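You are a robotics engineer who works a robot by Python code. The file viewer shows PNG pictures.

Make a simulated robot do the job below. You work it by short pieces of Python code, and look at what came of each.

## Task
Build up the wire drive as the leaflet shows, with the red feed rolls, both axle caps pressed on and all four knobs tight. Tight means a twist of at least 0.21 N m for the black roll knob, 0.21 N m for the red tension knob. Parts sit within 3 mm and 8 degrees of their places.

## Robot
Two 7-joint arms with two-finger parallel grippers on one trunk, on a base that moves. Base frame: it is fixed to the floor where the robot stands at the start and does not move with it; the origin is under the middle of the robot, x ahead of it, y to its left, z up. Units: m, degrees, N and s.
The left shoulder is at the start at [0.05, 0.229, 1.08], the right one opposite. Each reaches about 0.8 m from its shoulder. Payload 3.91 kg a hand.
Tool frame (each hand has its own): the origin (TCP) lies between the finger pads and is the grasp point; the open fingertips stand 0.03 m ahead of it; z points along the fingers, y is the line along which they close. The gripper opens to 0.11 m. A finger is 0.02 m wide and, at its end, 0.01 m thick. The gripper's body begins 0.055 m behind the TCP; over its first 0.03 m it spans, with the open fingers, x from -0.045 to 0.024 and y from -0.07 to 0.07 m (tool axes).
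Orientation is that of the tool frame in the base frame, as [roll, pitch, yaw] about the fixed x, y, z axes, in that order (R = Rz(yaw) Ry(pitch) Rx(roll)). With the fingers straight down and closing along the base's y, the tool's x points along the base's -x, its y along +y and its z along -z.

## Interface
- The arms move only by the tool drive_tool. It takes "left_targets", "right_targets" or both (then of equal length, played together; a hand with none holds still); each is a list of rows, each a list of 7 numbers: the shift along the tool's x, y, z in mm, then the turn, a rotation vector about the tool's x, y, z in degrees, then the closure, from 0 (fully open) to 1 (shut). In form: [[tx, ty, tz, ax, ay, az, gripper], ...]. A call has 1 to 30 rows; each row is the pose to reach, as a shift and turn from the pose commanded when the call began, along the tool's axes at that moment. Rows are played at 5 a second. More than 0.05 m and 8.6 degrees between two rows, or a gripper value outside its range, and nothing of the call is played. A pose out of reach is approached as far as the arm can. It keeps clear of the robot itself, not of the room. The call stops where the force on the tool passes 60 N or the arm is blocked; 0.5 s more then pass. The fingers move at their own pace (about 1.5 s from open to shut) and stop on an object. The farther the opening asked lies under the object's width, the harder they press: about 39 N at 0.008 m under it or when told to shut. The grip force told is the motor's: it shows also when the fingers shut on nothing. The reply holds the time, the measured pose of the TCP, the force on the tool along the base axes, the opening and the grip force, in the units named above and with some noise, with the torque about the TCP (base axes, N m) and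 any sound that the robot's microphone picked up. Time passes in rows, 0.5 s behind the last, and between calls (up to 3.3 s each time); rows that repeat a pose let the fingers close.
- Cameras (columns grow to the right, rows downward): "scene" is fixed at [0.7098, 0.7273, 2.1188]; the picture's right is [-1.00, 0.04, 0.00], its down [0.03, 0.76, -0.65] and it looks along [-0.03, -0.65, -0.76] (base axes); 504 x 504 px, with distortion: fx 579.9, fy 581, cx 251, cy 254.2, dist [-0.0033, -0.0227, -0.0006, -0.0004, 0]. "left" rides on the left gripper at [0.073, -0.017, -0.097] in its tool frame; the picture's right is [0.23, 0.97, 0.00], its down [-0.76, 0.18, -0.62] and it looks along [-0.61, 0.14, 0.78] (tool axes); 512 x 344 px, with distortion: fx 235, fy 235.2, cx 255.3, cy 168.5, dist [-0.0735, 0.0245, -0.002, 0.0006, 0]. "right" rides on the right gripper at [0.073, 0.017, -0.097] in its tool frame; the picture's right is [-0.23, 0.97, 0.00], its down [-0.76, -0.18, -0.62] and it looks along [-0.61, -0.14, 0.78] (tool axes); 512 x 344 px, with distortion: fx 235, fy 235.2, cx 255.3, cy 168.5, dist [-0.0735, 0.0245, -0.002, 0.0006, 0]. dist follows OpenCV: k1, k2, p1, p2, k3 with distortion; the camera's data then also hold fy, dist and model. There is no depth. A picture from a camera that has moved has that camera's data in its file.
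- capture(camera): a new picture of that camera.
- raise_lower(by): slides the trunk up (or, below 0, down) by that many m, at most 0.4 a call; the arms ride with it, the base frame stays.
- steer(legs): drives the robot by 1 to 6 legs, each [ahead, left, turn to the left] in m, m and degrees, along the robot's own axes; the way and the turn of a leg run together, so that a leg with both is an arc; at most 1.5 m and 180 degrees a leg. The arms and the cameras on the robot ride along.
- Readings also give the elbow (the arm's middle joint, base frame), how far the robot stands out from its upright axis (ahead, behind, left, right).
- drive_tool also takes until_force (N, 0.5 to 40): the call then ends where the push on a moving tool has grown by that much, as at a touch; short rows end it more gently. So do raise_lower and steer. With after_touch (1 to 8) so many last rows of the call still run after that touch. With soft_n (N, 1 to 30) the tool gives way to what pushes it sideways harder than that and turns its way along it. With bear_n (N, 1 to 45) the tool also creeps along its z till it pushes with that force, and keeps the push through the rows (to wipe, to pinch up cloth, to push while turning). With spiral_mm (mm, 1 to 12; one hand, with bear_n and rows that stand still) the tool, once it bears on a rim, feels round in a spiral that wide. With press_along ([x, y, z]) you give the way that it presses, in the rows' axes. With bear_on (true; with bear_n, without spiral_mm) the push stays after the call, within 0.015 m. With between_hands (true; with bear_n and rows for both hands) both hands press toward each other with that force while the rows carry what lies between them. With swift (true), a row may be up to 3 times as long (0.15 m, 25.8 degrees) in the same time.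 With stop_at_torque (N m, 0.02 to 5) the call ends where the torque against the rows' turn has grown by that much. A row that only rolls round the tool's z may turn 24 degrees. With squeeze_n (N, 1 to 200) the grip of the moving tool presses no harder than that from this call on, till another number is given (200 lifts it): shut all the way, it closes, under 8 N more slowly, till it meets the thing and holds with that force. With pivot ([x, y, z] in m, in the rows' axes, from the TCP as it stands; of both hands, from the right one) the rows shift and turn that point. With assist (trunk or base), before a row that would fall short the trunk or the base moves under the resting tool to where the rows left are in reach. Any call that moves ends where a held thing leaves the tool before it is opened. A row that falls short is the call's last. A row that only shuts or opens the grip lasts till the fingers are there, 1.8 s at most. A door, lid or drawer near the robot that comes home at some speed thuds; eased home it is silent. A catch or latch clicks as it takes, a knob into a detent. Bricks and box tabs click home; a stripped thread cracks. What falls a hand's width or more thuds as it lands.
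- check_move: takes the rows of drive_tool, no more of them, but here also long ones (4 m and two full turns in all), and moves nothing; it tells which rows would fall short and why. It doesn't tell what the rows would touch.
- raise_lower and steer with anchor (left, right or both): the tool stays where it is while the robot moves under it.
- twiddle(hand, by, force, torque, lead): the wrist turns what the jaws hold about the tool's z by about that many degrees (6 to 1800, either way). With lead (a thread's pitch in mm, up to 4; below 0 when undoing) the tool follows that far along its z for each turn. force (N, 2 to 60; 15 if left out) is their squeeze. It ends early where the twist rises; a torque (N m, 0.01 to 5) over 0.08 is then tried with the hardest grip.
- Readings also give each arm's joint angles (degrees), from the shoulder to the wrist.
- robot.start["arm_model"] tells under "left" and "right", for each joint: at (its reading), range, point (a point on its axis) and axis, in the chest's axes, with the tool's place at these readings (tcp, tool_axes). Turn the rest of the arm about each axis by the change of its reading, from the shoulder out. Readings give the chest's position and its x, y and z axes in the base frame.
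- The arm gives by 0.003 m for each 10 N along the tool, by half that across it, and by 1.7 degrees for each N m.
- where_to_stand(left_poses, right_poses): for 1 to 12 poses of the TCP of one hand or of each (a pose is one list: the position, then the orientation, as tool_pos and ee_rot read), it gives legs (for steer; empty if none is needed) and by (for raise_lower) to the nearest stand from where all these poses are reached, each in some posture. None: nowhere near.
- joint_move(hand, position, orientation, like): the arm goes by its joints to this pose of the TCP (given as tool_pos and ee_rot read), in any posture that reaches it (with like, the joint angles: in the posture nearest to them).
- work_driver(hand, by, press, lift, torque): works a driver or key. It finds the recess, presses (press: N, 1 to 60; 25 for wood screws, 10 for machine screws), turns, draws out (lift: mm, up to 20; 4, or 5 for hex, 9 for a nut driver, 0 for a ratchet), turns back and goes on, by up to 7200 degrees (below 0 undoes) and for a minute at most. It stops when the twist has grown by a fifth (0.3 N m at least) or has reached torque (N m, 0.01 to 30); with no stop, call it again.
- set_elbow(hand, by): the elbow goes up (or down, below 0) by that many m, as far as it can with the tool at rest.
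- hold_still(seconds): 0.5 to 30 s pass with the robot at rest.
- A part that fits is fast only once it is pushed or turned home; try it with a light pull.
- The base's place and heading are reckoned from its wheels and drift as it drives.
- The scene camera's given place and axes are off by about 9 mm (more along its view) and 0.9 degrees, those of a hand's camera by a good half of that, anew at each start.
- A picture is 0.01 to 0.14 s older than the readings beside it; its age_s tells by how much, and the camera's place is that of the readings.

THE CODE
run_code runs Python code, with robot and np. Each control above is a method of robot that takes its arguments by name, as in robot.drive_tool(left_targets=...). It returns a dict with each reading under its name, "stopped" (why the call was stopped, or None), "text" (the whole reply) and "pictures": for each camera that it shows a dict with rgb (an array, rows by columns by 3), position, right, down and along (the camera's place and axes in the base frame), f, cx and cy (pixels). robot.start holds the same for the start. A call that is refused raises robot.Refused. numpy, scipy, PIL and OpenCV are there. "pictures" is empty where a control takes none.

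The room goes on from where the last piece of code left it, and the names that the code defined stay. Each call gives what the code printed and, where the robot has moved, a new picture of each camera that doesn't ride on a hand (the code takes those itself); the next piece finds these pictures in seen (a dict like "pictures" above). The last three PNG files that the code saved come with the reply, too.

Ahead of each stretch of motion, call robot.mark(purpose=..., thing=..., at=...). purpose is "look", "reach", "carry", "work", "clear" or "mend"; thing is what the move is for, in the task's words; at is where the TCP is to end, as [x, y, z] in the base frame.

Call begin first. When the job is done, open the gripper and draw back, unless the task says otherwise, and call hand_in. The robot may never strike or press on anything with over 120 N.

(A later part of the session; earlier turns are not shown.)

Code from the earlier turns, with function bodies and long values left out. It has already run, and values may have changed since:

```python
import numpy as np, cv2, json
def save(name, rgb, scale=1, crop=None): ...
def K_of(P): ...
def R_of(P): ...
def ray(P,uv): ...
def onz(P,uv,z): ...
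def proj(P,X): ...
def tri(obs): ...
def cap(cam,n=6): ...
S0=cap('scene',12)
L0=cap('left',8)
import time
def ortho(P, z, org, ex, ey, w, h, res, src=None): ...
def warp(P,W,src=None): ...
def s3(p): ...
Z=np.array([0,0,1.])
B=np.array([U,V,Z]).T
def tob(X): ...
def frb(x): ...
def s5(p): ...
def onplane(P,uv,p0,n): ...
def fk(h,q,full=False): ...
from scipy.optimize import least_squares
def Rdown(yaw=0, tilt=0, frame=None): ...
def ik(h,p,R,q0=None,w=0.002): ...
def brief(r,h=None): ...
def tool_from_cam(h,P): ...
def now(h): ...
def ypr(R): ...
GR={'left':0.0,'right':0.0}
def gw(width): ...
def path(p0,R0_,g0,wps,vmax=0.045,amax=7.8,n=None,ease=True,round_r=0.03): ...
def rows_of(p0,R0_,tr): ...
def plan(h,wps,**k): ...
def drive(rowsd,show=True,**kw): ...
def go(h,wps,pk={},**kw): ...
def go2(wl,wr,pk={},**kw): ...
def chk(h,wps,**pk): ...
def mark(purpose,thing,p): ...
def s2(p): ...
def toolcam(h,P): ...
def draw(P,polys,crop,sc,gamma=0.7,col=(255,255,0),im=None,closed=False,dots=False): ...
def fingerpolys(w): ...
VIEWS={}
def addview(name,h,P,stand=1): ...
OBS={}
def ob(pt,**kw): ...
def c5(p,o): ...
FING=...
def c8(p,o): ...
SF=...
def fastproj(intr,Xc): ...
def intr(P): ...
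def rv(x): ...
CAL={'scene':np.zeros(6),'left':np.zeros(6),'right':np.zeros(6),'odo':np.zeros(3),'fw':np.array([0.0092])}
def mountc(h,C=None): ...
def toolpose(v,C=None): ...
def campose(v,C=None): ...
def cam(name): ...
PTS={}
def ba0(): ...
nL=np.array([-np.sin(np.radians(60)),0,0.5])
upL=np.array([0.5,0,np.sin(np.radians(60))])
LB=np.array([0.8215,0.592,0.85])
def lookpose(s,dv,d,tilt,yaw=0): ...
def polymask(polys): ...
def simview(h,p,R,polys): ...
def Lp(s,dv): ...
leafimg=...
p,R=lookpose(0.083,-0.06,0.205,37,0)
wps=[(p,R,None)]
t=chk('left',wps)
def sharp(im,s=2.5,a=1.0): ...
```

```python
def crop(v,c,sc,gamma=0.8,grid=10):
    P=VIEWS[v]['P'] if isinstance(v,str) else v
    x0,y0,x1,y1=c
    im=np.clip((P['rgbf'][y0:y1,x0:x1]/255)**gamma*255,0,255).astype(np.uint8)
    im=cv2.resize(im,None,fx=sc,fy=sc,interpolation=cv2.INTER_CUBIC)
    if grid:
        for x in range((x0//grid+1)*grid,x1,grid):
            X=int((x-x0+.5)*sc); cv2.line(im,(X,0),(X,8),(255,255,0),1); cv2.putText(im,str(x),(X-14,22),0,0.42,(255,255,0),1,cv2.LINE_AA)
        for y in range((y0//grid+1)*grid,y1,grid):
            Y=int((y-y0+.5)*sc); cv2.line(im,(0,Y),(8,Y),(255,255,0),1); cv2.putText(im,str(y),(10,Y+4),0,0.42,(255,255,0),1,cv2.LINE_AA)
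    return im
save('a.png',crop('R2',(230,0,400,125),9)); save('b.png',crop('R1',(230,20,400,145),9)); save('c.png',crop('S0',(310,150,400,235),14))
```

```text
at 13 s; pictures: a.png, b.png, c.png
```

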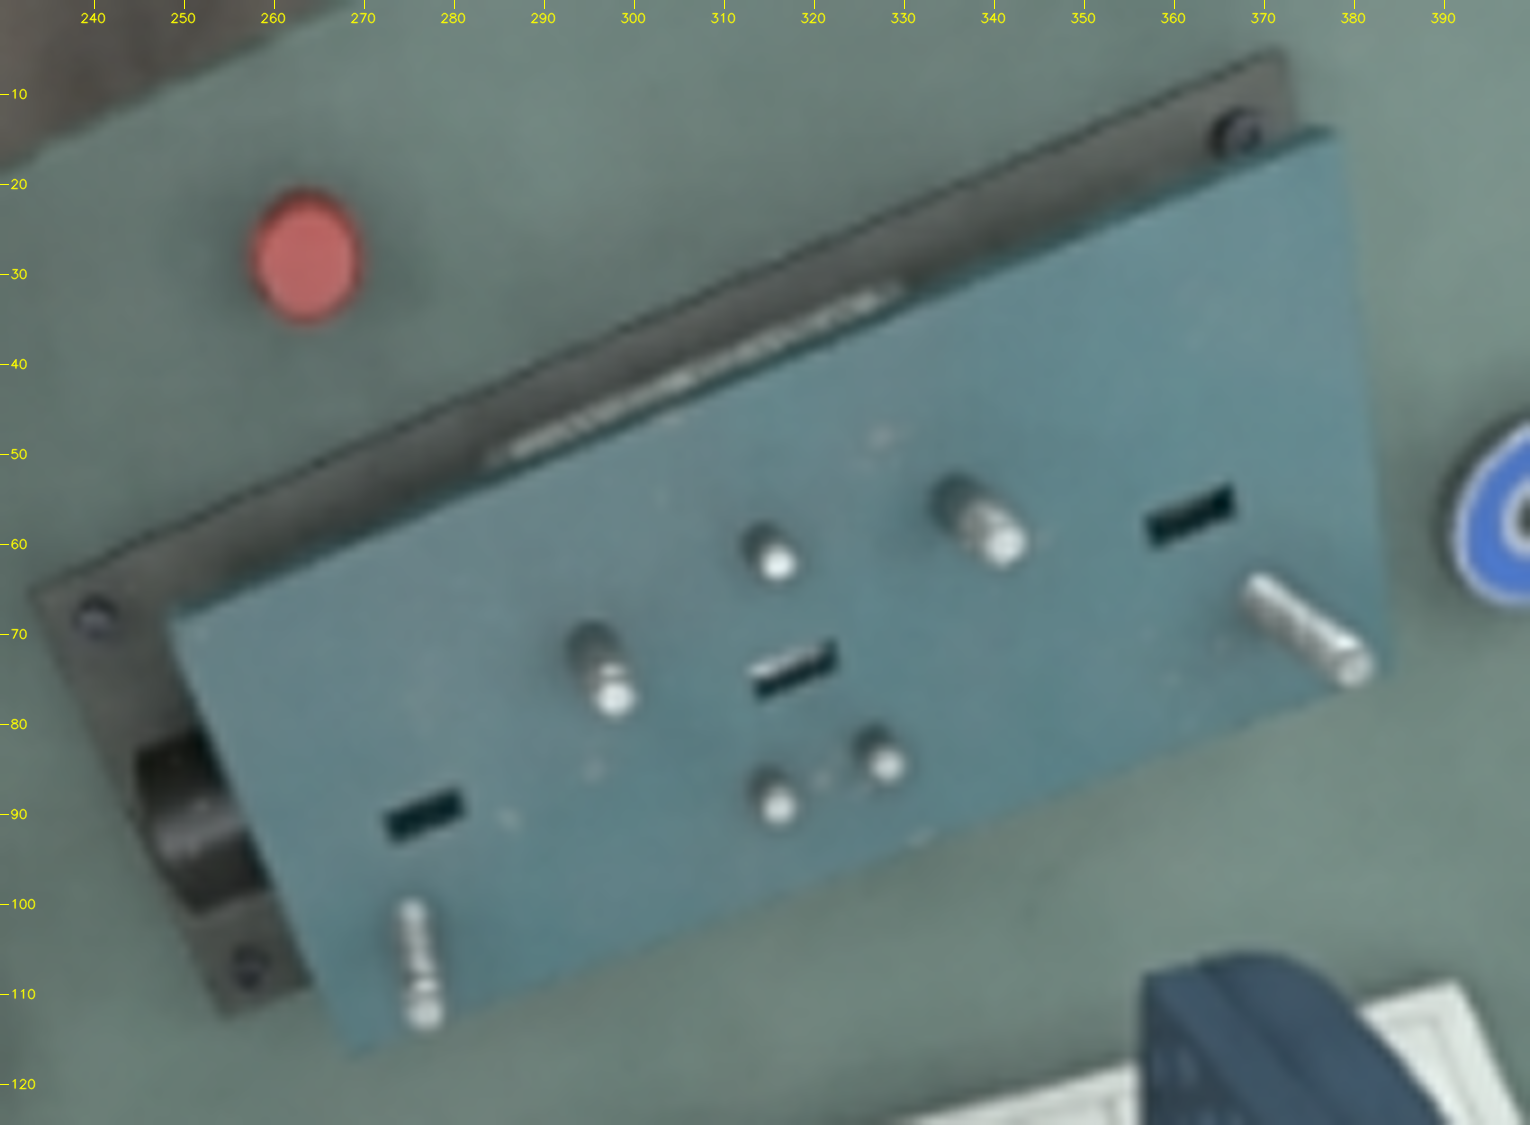

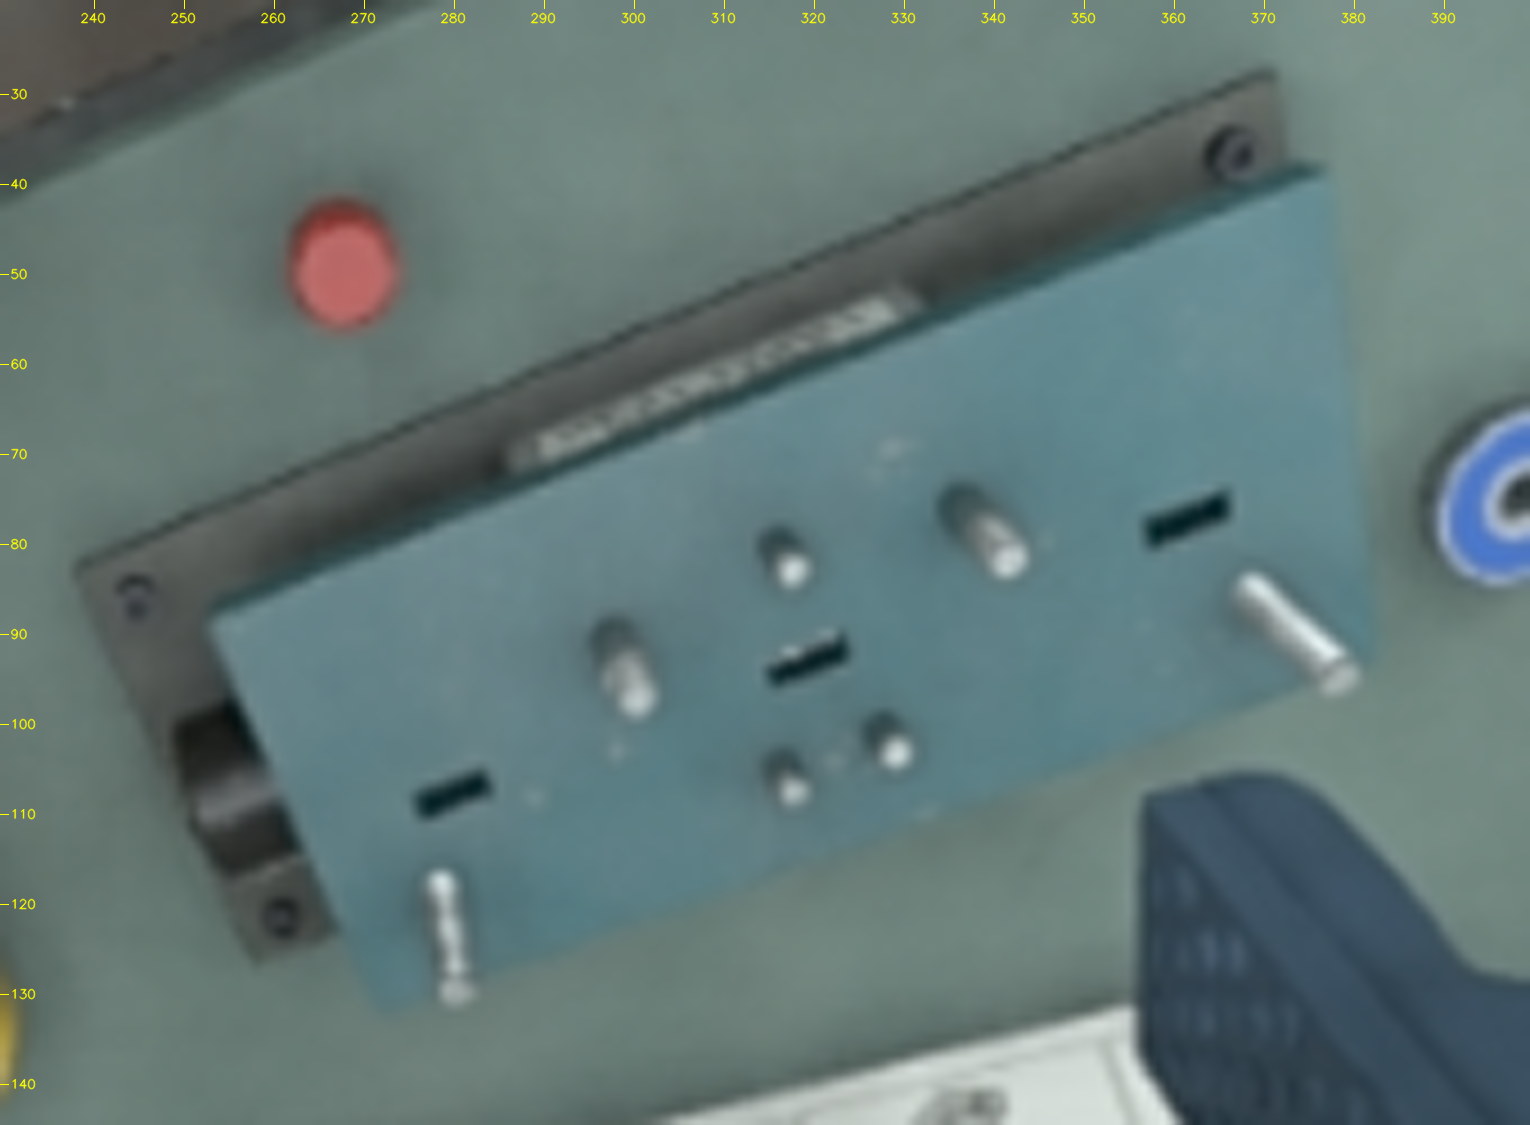

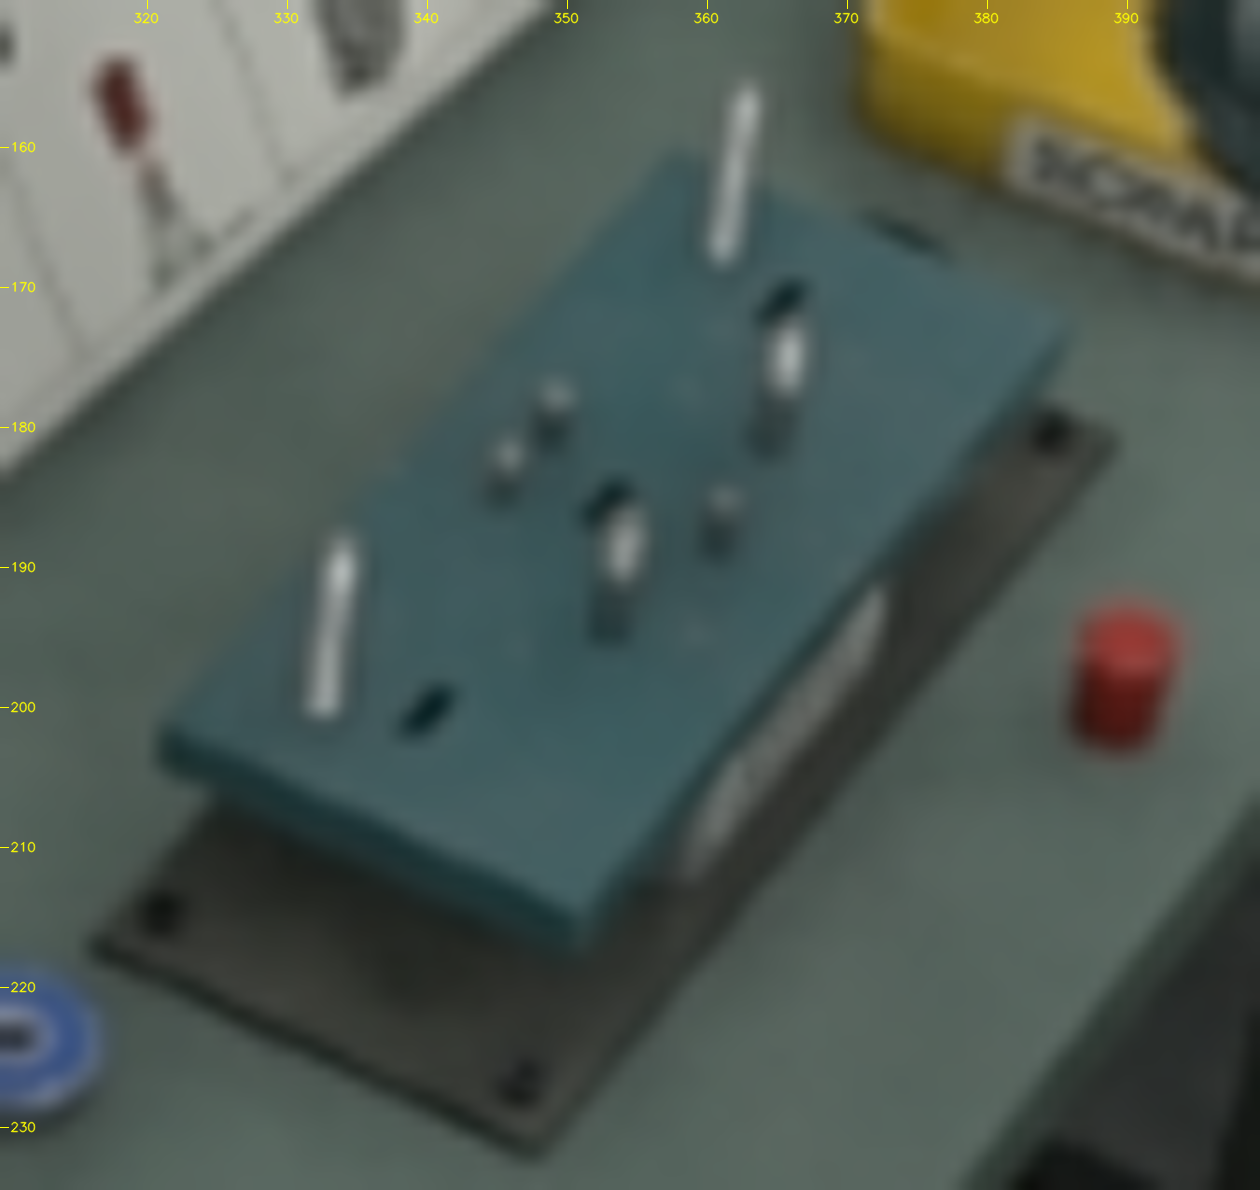

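```python
def cc(p,o,sc): return (np.array(p,float)+.5)/sc-.5+np.array(o)
def obs_view(v,o,sc,**pts):
    for n,p in pts.items(): OBS.setdefault(n,{})[v]=cc(p,o,sc)
obs_view('R2',(230,0),9,shL=(1004,543),shR=(615,697),pin=(777,564),pvL=(887,765),pvR=(779,807),stL=(1354,667),stR=(426,1012),slotL=(1191,516),slotC=(795,670),slotR=(425,816),plateFL=(1240,133),plateFR=(96,618),plateBR=(250,968),redcyl=(306,262))
obs_view('R1',(230,20),9,shL=(1009,560),shR=(637,699),pin=(793,570),pvL=(897,753),pvR=(794,791),stL=(1339,678),stR=(457,991),slotL=(1187,520),slotC=(808,660),slotR=(454,795),plateFL=(1234,156),plateFR=(135,598),plateBR=(283,918),redcyl=(343,277))
obs_view('S0',(310,150),14,shL=(626,515),shR=(792,330),pin=(724,497),pvL=(509,452),pvR=(556,395),stL=(343,545),stR=(748,92),slotL=(428,712),slotC=(608,502),slotR=(783,303),plateFL=(521,1082),plateFR=(1050,432),redcyl=(1128,642))
obs_view('R2',(0,0),2,blueA=(803,114),cyl=(940,243),rackR=(832,180),airBR=(434,309),capA=(309,290),capB=(405,386))
obs_view('R1',(0,0),2,capB=(414,403)); obs_view('S0',(0,0),3,capA=(1201,385))
obs_view('L2',(0,0),2,redB=(729,190),cyl=(584,213),rackR=(472,60),rackL=(689,80),armBfar=(842,238),airBL=(406,92),leafBR=(949,146),armBnear=(906,155),blockR=(854,69),sprA=(783,290),sprB=(830,141),rkA=(767,116))
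obs_view('L1',(0,0),2,armBnear=(879,193),blockR=(827,115),sprA=(765,317),sprB=(805,181),rkA=(744,161))
obs_view('S0',(150,190),6,sprA=(99,404),rkA=(484,428),armBnear=(243,641),armBfar=(144,538),sprB=(372,507))
def r3(p): return np.array([511,343])-cc(p,(0,0),3)
ob('armBfar',L4=r3((1428,968))); ob('sprA',L4=r3((1440,843))); ob('leafTR',L3=r3((1485,604))); ob('leafTL',L3=r3((293,381)))
ob('lf21',L3=r3((688,836)),S0=cc((539,620),(0,210),6)); ob('lf22',L3=r3((1090,947)),S0=cc((722,421),(0,210),6))
ob('lf31',L4=r3((645,628)),S0=cc((662,779),(0,210),6)); ob('lf32',L4=r3((996,708)),S0=cc((830,602),(0,210),6))
ob('lf19',L3=r3((105,658)),L4=r3((229,293)))
for k in ('L1','R1'): VIEWS[k]['stand']=1
for k in ('L0','R0'): VIEWS[k]['stand']=0
CAL['odo0']=CAL['odo'].copy(); CAL['odo1']=np.zeros(3)
def toolpose(v,C=None):
    C=C or CAL; p,R=v['p'],v['R']
    if v['stand']!=2:
        o=C['odo%d'%v['stand']]; Rz=rv([0,0,o[2]]); c=np.array([0.25,-0.13,0]) if v['stand']==1 else np.zeros(3)
        p=Rz@(p-c)+c+np.r_[o[:2],0]; R=Rz@R
    return p,R
def addview(name,h,P,stand=2):
    v={'h':h,'P':P,'stand':stand,'d':np.zeros(6)}
    if h!='scene': v['p'],v['R']=tool_from_cam(h,P)
    VIEWS[name]=v; return v
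for v in VIEWS.values(): v.setdefault('d',np.zeros(6))
def campose(v,C=None,d=None):
    C=C or CAL
    if v['h']=='scene': return B.T@v['P']['position']+C['scene'][:3],B.T@R_of(v['P'])@rv(C['scene'][3:])
    d=v['d'] if d is None else d
    p,R=toolpose(v,C); p=p+d[:3]; R=rv(d[3:])@R
    pm,Rm=mountc(v['h'],C); return p+R@pm,R@Rm
SIG={}   # (point,view)->sigma px
SAMEZ=[('leafBL','leafBR'),('airBL','leafBR'),('airBR','leafBR'),('redA','redB'),('redA','blueA'),('armAfar','armBfar'),('armAfar','armAnear'),('armBnear','armBfar'),('shL','shR'),('pvL','pvR'),('stL','stR'),('slotL','slotR'),('slotL','slotC'),('plateFL','plateFR'),('plateFL','plateBR'),('capA','capB'),('sprA','sprB'),('leafTL','leafTR'),('rackL','rackR')]
EXTRA=[]
VSIG=np.array([0.0004]*3+[np.radians(0.08)]*3)
def ba(show=None,quiet=False):
    names=[n for n in OBS if OBS[n]]
    X0=[]
    for n in names:
        if n in PTS: X0.append(PTS[n]); continue
        o=[(cam(k),uv) for k,uv in OBS[n].items()]
        X0.append(tri(o)[0] if len(o)>1 else onz(o[0][0],o[0][1],0.86 if not n.startswith('leafT') else 1.11))
    used=set(k for n in names for k in OBS[n])
    hv=[k for k,v in VIEWS.items() if v['h']!='scene' and k in used]
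    keys=[('scene',6),('left',6),('right',6),('odo0',3),('odo1',3),('fw',1)]; nc=25
    idx={n:i for i,n in enumerate(names)}
    byv={k:[(idx[n],OBS[n][k],SIG.get((n,k),0.5)) for n in names if k in OBS[n]] for k in used}
    byv={k:(np.array([a[0] for a in l]),np.array([a[1] for a in l]),np.array([a[2] for a in l])) for k,l in byv.items()}
    def un(x):
        C={};i=0
        for k,m in keys: C[k]=x[i:i+m]; i+=m
        D=x[nc:nc+6*len(hv)].reshape(-1,6); return C,dict(zip(hv,D)),x[nc+6*len(hv):].reshape(-1,3)
    def f(x):
        C,Dv,X=un(x); res=[]
        for k,(ii,uv,sg) in byv.items():
            p,R=campose(VIEWS[k],C,Dv.get(k)); res.append(((fastproj(intr(VIEWS[k]['P']),(X[ii]-p)@R)-uv)/sg[:,None]).ravel())
        for h in FING:
            p,R=mountc(h,C)
            for e in FING[h]:
                (sx,sy),uv=e[:2]; w=e[2] if len(e)>2 else 0.11
                res.append((fastproj(intr(L0),(np.array([sx*C['fw'][0],sy*w/2,0.03])-p)@R)-uv)/0.6)
        p,R=campose(VIEWS['S0'],C)
        for k,tp,uv in SF:
            pt,Rt=toolpose(VIEWS[k],C); res.append((fastproj(intr(S0),(pt+Rt@np.array(tp)-p)@R)-uv)/1.0)
        D=dict(zip(names,X))
        res.append([(D[a][2]-D[b][2])/0.0004 for a,b in SAMEZ if a in D and b in D])
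        res.append([(D['leafBR']-D['leafBL'])@(D['leafTR']-D['leafBR'])/0.0005,(D['leafTL']-D['leafTR'])@(D['leafTR']-D['leafBR'])/0.0005,(np.linalg.norm(D['leafTL']-D['leafTR'])-np.linalg.norm(D['leafBL']-D['leafBR']))/0.001])
        for e in EXTRA: res.append(np.atleast_1d(e(D,C)))
        res+=[C['scene']/([.009]*3+[.016]*3),C['left']/([.005]*3+[.009]*3),C['right']/([.005]*3+[.009]*3),C['odo0']/[.01,.01,.02],C['odo1']/[.003,.003,.005],(C['fw']-0.0095)/0.001]
        res+=[Dv[k]/VSIG for k in hv]
        return np.concatenate(res)
    x0=np.concatenate([CAL[k] for k,_ in keys]+[VIEWS[k]['d'] for k in hv]+[np.ravel(X0)])
    s=least_squares(f,x0,loss='soft_l1',x_scale=0.002,max_nfev=30); C,Dv,X=un(s.x); CAL.update(C); PTS.update(dict(zip(names,X)))
    for k in hv: VIEWS[k]['d']=Dv[k]
    cov=np.linalg.pinv(s.jac.T@s.jac); sd=np.sqrt(np.diag(cov)); Cs,_,Xs=un(sd)
    print('rms %.2f max %.1f'%(np.sqrt(np.mean(s.fun**2)),np.abs(s.fun).max()))
    for k in ('scene','left','right'): print(k,(C[k][:3]*1000).round(1),np.degrees(C[k][3:]).round(2),'+-',(Cs[k][:3]*1000).round(1),np.degrees(Cs[k][3:]).round(2))
    if not quiet: print('odo',C['odo0'].round(4),C['odo1'].round(4),C['fw'].round(4))
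    for i,n in enumerate(names):
        e={k:(proj(cam(k),PTS[n])-uv).round(1).tolist() for k,uv in OBS[n].items()}
        big={k:v for k,v in e.items() if np.abs(v).max()>0.9}
        if show is None or n in show: print(n,PTS[n].round(4),(Xs[i]*1000).round(1),big or '')
        elif big and not quiet: print('   ',n,big)
t0=time.time(); ba(); print(time.time()-t0)
def bmap(v,z,u0,u1,v0,v1,res,gamma=0.75,grid=0.05):
    Q=cam(v); src=np.clip((Q['rgbf']/255)**gamma*255,0,255).astype(np.float32)
    im=np.clip(ortho(Q,z,(u1,v1),(0,-1),(-1,0),v1-v0,u1-u0,res,src),0,255).astype(np.uint8)
    if grid:
        for u in np.arange(np.ceil(u0/grid)*grid,u1,grid):
            y=int((u1-u)/res); cv2.line(im,(0,y),(12,y),(255,255,0),1); cv2.putText(im,'%.2f'%u,(14,y+4),0,0.42,(255,255,0),1,cv2.LINE_AA)
        for vv in np.arange(np.ceil(v0/grid)*grid,v1,grid):
            x=int((v1-vv)/res); cv2.line(im,(x,0),(x,12),(255,255,0),1); cv2.putText(im,'%.2f'%vv,(x-14,26),0,0.42,(255,255,0),1,cv2.LINE_AA)
    return im
save('a.png',bmap('S0',0.856,0.5,1.02,-0.1,0.66,0.0005))
```

```text
rms 0.79 max 6.9
scene [ 31.1  -8.4 -14.3] [ 0.35 -0.36  0.89] +- [6.7 3.8 5.2] [0.19 0.24 0.12]
left [  3.3  -0.6 -10.2] [ 0.35 -0.02 -0.71] +- [0.7 0.7 0.8] [0.26 0.18 0.1 ]
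right [ 1.1 -3.9  4.7] [ 0.06 -0.47 -0.39] +- [0.5 0.4 0.5] [0.18 0.14 0.11]
odo [ 0.0061  0.0025 -0.014 ] [ 0.0002 -0.0001 -0.0018] [0.0094]
prollB [ 0.5705 -0.0024  0.8611] [2.  1.6 2.7] 
prollA [0.6104 0.1722 0.8581] [1.8 1.4 2.1] 
bkA [0.5652 0.2819 0.8606] [2.1 1.4 1.9] 
blueA [ 0.7015 -0.0703  0.8582] [1.3 1.  1.3] 
redA [0.7351 0.1647 0.8582] [1.4 1.1 1.3] 
redB [0.873  0.1902 0.8582] [1.5 1.3 1.3] 
pinion [0.5704 0.4179 0.8631] [1.8 1.4 1.7] 
cyl [0.8948 0.0602 0.8784] [1.5 1.  1.9] 
rackR [ 0.7858 -0.041   0.8531] [1.3 1.  1.5] 
rackL [0.7884 0.1317 0.8532] [1.3 1.  1.5] 
armBfar [0.906  0.3173 0.8563] [1.4 1.3 1. ] {'L2': [0.1, -2.4]}
armAnear [0.625  0.273  0.8564] [1.8 1.5 1.1] 
armAfar [0.7008 0.2554 0.8563] [1.4 1.2 1.1] {'R0': [-2.1, 0.3]}
plateFL [ 0.6062 -0.1208  0.8552] [1.3 1.  1.6] 
redcyl [ 0.5543 -0.2981  0.8705] [1.4 1.  2.7] 
slotL [ 0.6546 -0.1564  0.9086] [1.2 0.9 1.3] 
airBL [ 0.8119 -0.0927  0.8518] [1.5 1.2 1.5] 
airBR [ 0.7671 -0.5127  0.8518] [2.1 1.8 1.6] 
leafBR [0.8215 0.377  0.8518] [1.5 1.5 1.5] 
leafBL [0.8251 0.7973 0.8518] [3.1 2.5 1.6] 
leafTR [0.9687 0.3757 1.1135] [1.9 1.4 0.8] 
shL [ 0.6341 -0.1984  0.9423] [1.2 0.9 1.8] 
shR [ 0.6331 -0.2706  0.9423] [1.3 0.9 1.8] 
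pin [ 0.6278 -0.2345  0.9239] [1.3 0.9 2.2] 
pvL [ 0.674  -0.2239  0.9217] [1.4 0.9 1.8] 
pvR [ 0.674  -0.2459  0.9217] [1.4 0.9 1.8] 
stL [ 0.6749 -0.1466  0.9538] [1.3 1.  1.7] 
stR [ 0.6731 -0.3232  0.9538] [1.4 1.  1.7] 
slotC [ 0.6537 -0.2347  0.9086] [1.3 0.9 1.4] 
slotR [ 0.6529 -0.313   0.9087] [1.4 1.  1.4] 
plateFR [ 0.6026 -0.3675  0.8552] [1.6 1.3 1.6] 
plateBR [ 0.6911 -0.3683  0.8552] [1.8 1.3 1.6] 
capA [ 0.6772 -0.6348  0.8618] [3.6 6.6 7.4] 
capB [ 0.8628 -0.6122  0.8618] [6.7 5.7 7.4] 
armBnear [0.8303 0.3388 0.8562] [1.5 1.3 1.1] 
blockR [0.7712 0.2662 0.8451] [ 2.3  8.7 13.3] 
sprA [0.9659 0.2767 0.8697] [1.5 1.4 1.2] 
sprB [0.821  0.2555 0.8698] [1.3 1.2 1.3] 
rkA [0.8056 0.1922 0.8763] [1.4 1.3 2.1] 
leafTL [0.9658 0.7892 1.1135] [8.2 8.7 0.8] 
lf21 [0.9097 0.5877 1.0128] [2.5 0.8 1.3] 
lf22 [0.9184 0.4841 1.0081] [19.1  7.2  9.3] {'S0': [-1.8, 2.5]}
lf31 [0.8651 0.5884 0.9369] [2.3 0.9 1.2] 
lf32 [0.8689 0.4865 0.9344] [2.9 1.  1.6] 
lf19 [0.915  0.7891 1.0107] [3.4 4.2 1.3] {'L4': [1.6, 0.2]}
6.630323648452759
at 13 s; pictures: a.png
```

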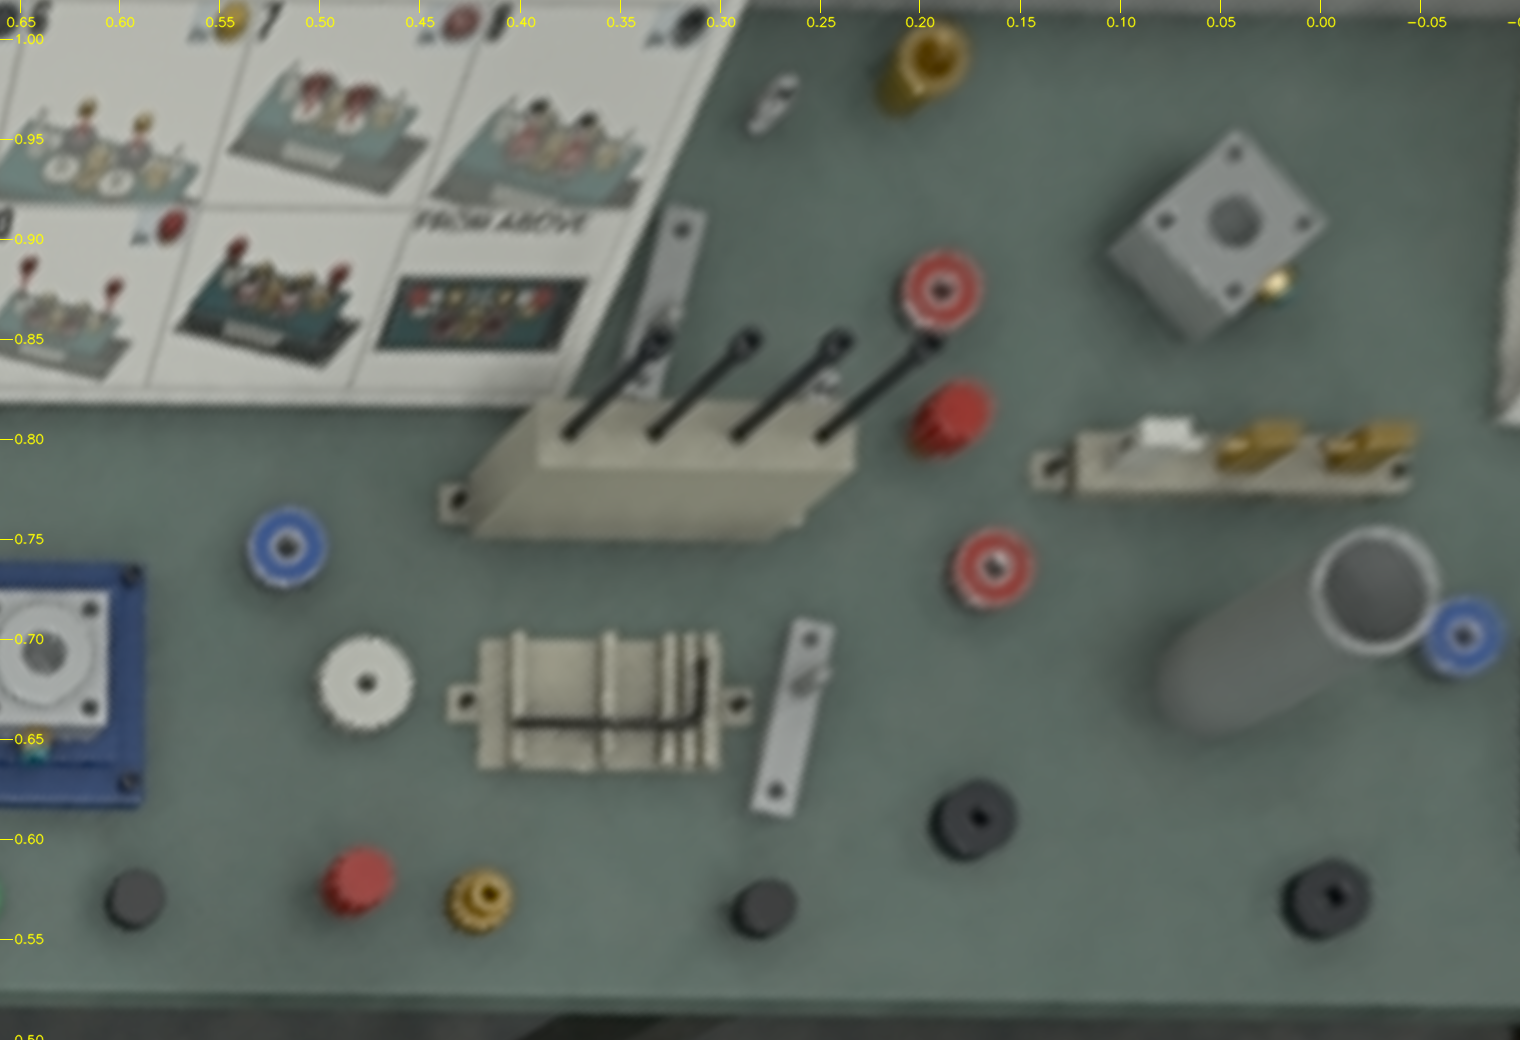

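```python
def tcam(h,P=None):
    p,R=mountc(h); Q=dict(P or L0); Q['position']=p; Q['right'],Q['down'],Q['along']=R.T; return Q
for p in [(455,100),(420,110),(370,192),(290,203),(220,295),(165,345),(90,428)]:
    print('L',(onplane(tcam('left'),c5(p,(70,80)),[0.0095,0,0],np.array([1.,0,0]))*1000).round(1))
for p in [(205,79),(235,92),(320,192),(390,195),(490,305),(560,350),(710,505)]:
    print('R',(onplane(tcam('right'),c5(p,(330,90)),[0.0095,0,0],np.array([1.,0,0]))*1000).round(1))
X,e=tri([(cam('S0'),cc((406,420),(150,190),6)),(cam('L1'),s2((990,176)))]); print('bolt',X,e)
X,e=tri([(cam('S0'),cc((879,240),(150,190),6)),(cam('R1'),s2((1010,100)))]); print('tube',X,e)
print('tube',onz(cam('S0'),cc((873,385),(150,190),6),0.852))
print('airTL',onplane(cam('S0'),s3((735,348)),PTS['airBL'],np.array([-0.866*0.9944,0.866*0.106,0.5])),onplane(cam('S0'),s3((994,168)),PTS['airBL'],np.array([-0.866*0.9944,0.866*0.106,0.5])))
save('a.png',bmap('R2',0.856,0.5,1.02,-0.75,0.05,0.00055))
```

```text
L [  9.5 -62.6  30.2]
L [  9.5 -65.2  25.6]
L [  9.5 -63.2   4.7]
L [  9.5 -69.3  -0.6]
L [  9.5 -68.1 -18.1]
L [  9.5 -68.8 -26.5]
L [  9.5 -68.7 -38.1]
R [ 9.5 62.4 29.8]
R [ 9.5 64.  25.6]
R [ 9.5 63.4  3.8]
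R [ 9.5 68.5  1.3]
R [  9.5  67.9 -16.3]
R [  9.5  69.5 -22.8]
R [  9.5  69.2 -39.5]
bolt [0.77028369 0.28487607 0.99494174] [array([0., 0.]), array([-0. ,  0.1])]
tube [0.68141581 0.04860933 0.94795127] [array([0.2, 0.2]), array([0.1, 0.5])]
tube [0.67890878 0.05103484 0.852     ]
airTL [ 0.96146891 -0.11140067  1.11292629] [ 0.91604968 -0.52714466  1.11102798]
at 13 s; pictures: a.png
```

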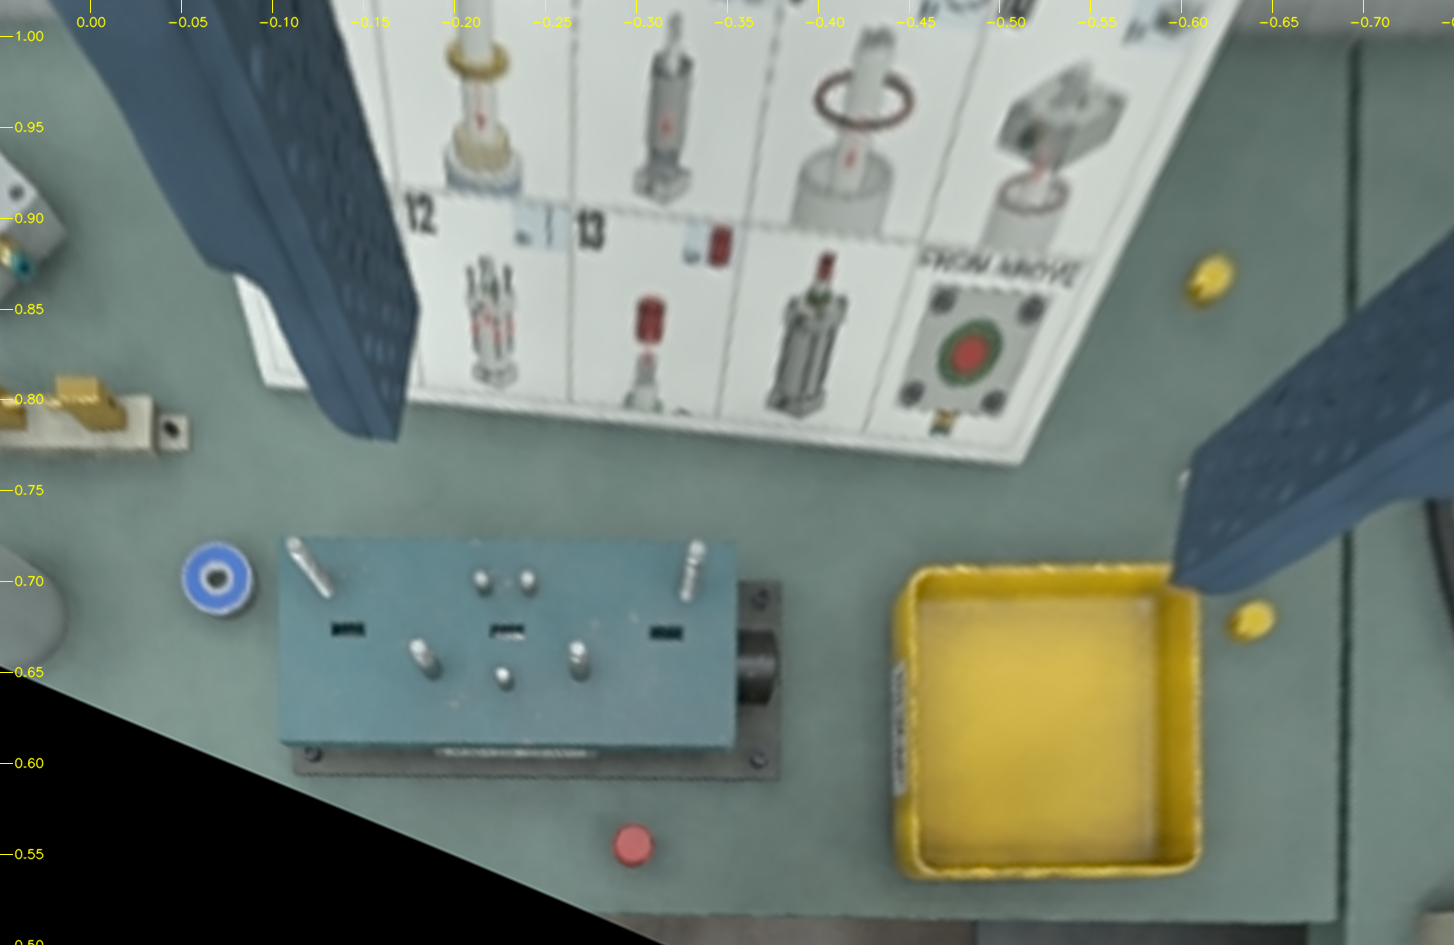

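```python
ZT=0.851
def boxpts(lo,hi,step=0.008):
    ax=[np.linspace(lo[i],hi[i],max(2,int(np.ceil((hi[i]-lo[i])/step))+1)) for i in range(3)]
    G=np.stack(np.meshgrid(*ax,indexing='ij'),-1).reshape(-1,3)
    m=np.zeros(len(G),bool)
    for i in range(3): m|=np.isclose(G[:,i],lo[i])|np.isclose(G[:,i],hi[i])
    return G[m]
def handpts(h,w):
    out={}
    f=[]
    for s in (-1,1):
        for (z0,z1,t) in ((0.003,0.03,0.01),(-0.055,0.003,0.0145)):
            q=boxpts([-0.01,w/2,z0],[0.01,w/2+t,z1],0.0025); q[:,1]*=s; f.append(q)
    out['finger']=np.vstack(f)
    yb=max(0.07,w/2+0.025)
    out['body']=np.vstack([boxpts([-0.045,-yb,-0.085],[0.024,yb,-0.055]),boxpts([-0.05,-0.07,-0.15],[0.04,0.07,-0.085],0.015),boxpts([-0.08,-0.055,-0.25],[0.055,0.055,-0.13],0.015)])
    cy=-0.017 if h=='left' else 0.017
    out['cam']=boxpts([0.05,cy-0.028,-0.14],[0.105,cy+0.028,-0.082])
    return out
def sd_box(c,half,yaw=0,R=None):
    c=np.array(c,float);half=np.array(half,float);R=rv([0,0,np.radians(yaw)]) if R is None else R
    def f(X):
        q=np.abs((X-c)@R)-half; return np.linalg.norm(np.maximum(q,0),axis=1)+np.minimum(q.max(1),0)
    return f
def sd_cyl(u,v,r,z1,z0=0.85):
    def f(X):
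        q=np.c_[np.hypot(X[:,0]-u,X[:,1]-v)-r,np.abs(X[:,2]-(z0+z1)/2)-(z1-z0)/2]; return np.linalg.norm(np.maximum(q,0),axis=1)+np.minimum(q.max(1),0)
    return f
def sd_leaf(BL,BR):
    e=(BL-BR)/np.linalg.norm(BL-BR); back=np.array([e[1],-e[0],0]); up=back*0.5+Z*0.866
    a=sd_box((BL+BR)/2+up*0.15,[0.211,0.151,0.002],R=np.array([e,up,np.cross(e,up)]).T)
    b=sd_box((BL+BR)/2+back*0.08,[0.08,0.211,0.003],R=np.array([back,e,Z]).T)
    return lambda X: np.minimum(a(X),b(X))
OB={'wall':lambda X:1.0-X[:,0],'leafW':sd_leaf(PTS['leafBL'],PTS['leafBR']),'leafA':sd_leaf(PTS['airBL'],PTS['airBR']),
 'block':sd_box([0.77,0.347,0.883],[0.018,0.078,0.033]),'tube':sd_cyl(0.680,0.050,0.029,0.95),'keyrack':sd_box([0.668,0.36,0.858],[0.034,0.061,0.008]),
 'keytab':sd_box([0.668,0.36,0.852],[0.01,0.077,0.005]),'aircyl':sd_box([0.677,0.648,0.875],[0.062,0.062,0.025]),'blueB':sd_cyl(0.745,0.517,0.02,0.861),'blueA':sd_cyl(0.7015,-0.070,0.02,0.861),
 'cylcap':sd_box([0.895,0.06,0.865],[0.03,0.03,0.015],45),'nut':sd_cyl(0.975,0.205,0.017,0.885),'tray':sd_box([0.615,-0.522,0.867],[0.08,0.08,0.018]),'redcyl':sd_cyl(0.554,-0.298,0.011,0.874),
 'plate':sd_box([0.648,-0.2347,0.88],[0.05,0.11,0.0286],-0.6),'rack':sd_box([0.787,0.045,0.856],[0.014,0.078,0.006]),'guides':sd_box([0.787,0.045,0.872],[0.006,0.065,0.02])}
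for i,vv in enumerate((0.285,0.326,0.367,0.408)): OB['bolt%d'%i]=sd_cyl(0.77,vv,0.006,0.997)
for n,r_ in (('shL',.004),('shR',.004),('pin',.003),('pvL',.003),('pvR',.003),('stL',.003),('stR',.003)): OB[n]=sd_cyl(*PTS[n][:2],r_,PTS[n][2])
for n,(u,v,r_,z) in dict(gearA=(.678,.477,.024,.86),gearB=(.762,-.624,.024,.86),pinion=(.57,.418,.015,.865),rkB=(.572,.487,.015,.878),rkA=(.8056,.192,.015,.878),bkA=(.565,.282,.013,.865),bkB=(.567,.595,.013,.865),
     prollA=(.61,.172,.019,.861),prollB=(.5705,-.002,.019,.861),redA=(.735,.165,.02,.861),redB=(.873,.19,.02,.861),sprA=(.966,.277,.006,.871),sprB=(.821,.2555,.006,.871),capA=(.677,-.635,.009,.865),capB=(.863,-.612,.009,.865)).items(): OB[n]=sd_cyl(u,v,r_,z)
OB['armA']=sd_box([0.663,0.264,0.854],[0.049,0.0095,0.003],-13); OB['armB']=sd_box([0.868,0.328,0.854],[0.049,0.0095,0.003],-16)
def clear(h,poses,skip=(),top=5):
    best={}
    for p,R,g in poses:
        for part,q in handpts(h,0.11*(1-g)).items():
            X=q@R.T+p
            for n,f in OB.items():
                if n in skip: continue
                d=f(X).min()
                if d<best.get(n,(9,))[0]: best[n]=(d,part)
    l=sorted(best.items(),key=lambda a:a[1][0])[:top]
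    return [(n,round(d*1000,1),part) for n,(d,part) in l]
def pre(h,wps,skip=(),**pk):
    p0,R0_=now(h); tr=path(p0,R0_,GR[h],wps,**pk); rw=rows_of(p0,R0_,tr)
    dense=path(p0,R0_,GR[h],wps,n=len(tr)*2,**{k:v for k,v in pk.items() if k!='n'})
    t=robot.check_move(**{h+'_targets':rw})['text'] if len(rw)<=30 else 'too many rows'
    print(h,len(rw),'rows;',t,'; clearance',clear(h,dense,skip)); return 'every row' in t
hl=np.array([0.678,0.477,0.935]); hr=np.array([0.762,-0.624,0.935])
wl=[(np.array([0.71,0.49,0.985]),Rdown(-45,8),gw(0.075)),(hl,Rdown(-65),gw(0.064))]
wr=[(np.array([0.745,-0.61,1.03]),Rdown(-62),gw(0.07)),(hr,Rdown(-70),gw(0.064))]
a=pre('left',wl); b=pre('right',wr)
print(clear('left',[(hl-[0,0,0.052],Rdown(-65),gw(0.064))]),clear('right',[(hr-[0,0,0.052],Rdown(-70),gw(0.064))]))
```

```text
left 12 rows; every row is in reach ; clearance [('gearA', np.float64(45.7), 'finger'), ('leafW', np.float64(46.6), 'finger'), ('blueB', np.float64(46.7), 'finger'), ('bolt3', np.float64(47.8), 'finger'), ('keyrack', np.float64(48.7), 'finger')]
right 13 rows; every row is in reach ; clearance [('tray', np.float64(41.3), 'finger'), ('gearB', np.float64(45.7), 'finger'), ('capA', np.float64(52.2), 'finger'), ('leafA', np.float64(58.1), 'body'), ('capB', np.float64(63.7), 'finger')]
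[('gearA', np.float64(8.0), 'finger'), ('blueB', np.float64(15.6), 'finger'), ('keytab', np.float64(17.8), 'finger'), ('bolt3', np.float64(22.2), 'body'), ('keyrack', np.float64(29.2), 'finger')] [('gearB', np.float64(8.0), 'finger'), ('capA', np.float64(32.8), 'finger'), ('tray', np.float64(34.8), 'finger'), ('leafA', np.float64(46.1), 'body'), ('capB', np.float64(47.6), 'finger')]
at 13 s; pictures: scene
```

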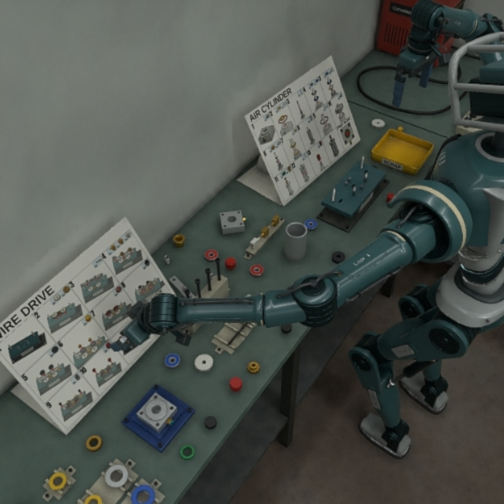

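```python
def clear(h,poses,skip=(),top=5):
    best={}
    for p,R,g in poses:
        for part,q in handpts(h,0.11*(1-g)).items():
            X=q@R.T+p
            for n,f in OB.items():
                if n in skip: continue
                d=f(X).min()
                if d<best.get(n,(9,))[0]: best[n]=(d,part)
    l=sorted(best.items(),key=lambda a:a[1][0])[:top]
    return ', '.join('%s %.1f%s'%(n,d*1000,part[0]) for n,(d,part) in l)
mark('reach','white gears',hl)
r=go2(wl,wr)
NV={'left':4,'right':2}
def look(h,n=10):
    NV[h]+=1; name=h[0].upper()+str(NV[h]); addview(name,h,cap(h,n)); print('view',name); return name
a=look('left'); b=look('right')
save('a.png',crop(a,(0,0,512,240),3,grid=50)); save('b.png',crop(b,(0,0,512,240),3,grid=50))
```

```text
t 16.2 rows 13 stopped: None
  > left joints allow a turn about the tool's z of: [90.0, -250.0]
  > right joints allow a turn about the tool's z of: [280.0, -60.0]
  > stops so far: 1
   left [0.6781 0.4754 0.9365] [-64.81  -0.33  -0.33] F [-0.1 -0.1 -0.9] T [-0.01  0.01 -0.04] w 0.0637 ff 0.0 q [ 64.  96. -78.  72.  97. -77. -78.]
   right [ 0.7634 -0.6233  0.937 ] [-7.001e+01  4.000e-02 -3.100e-01] F [-0.2 -0.   0.7] T [-0.01 -0.01  0.01] w 0.064 ff 0.1 q [  89.   44. -102.   56.  -84.   80. -109.]
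view L5
view R3
at 16 s; pictures: scene, a.png, b.png
```

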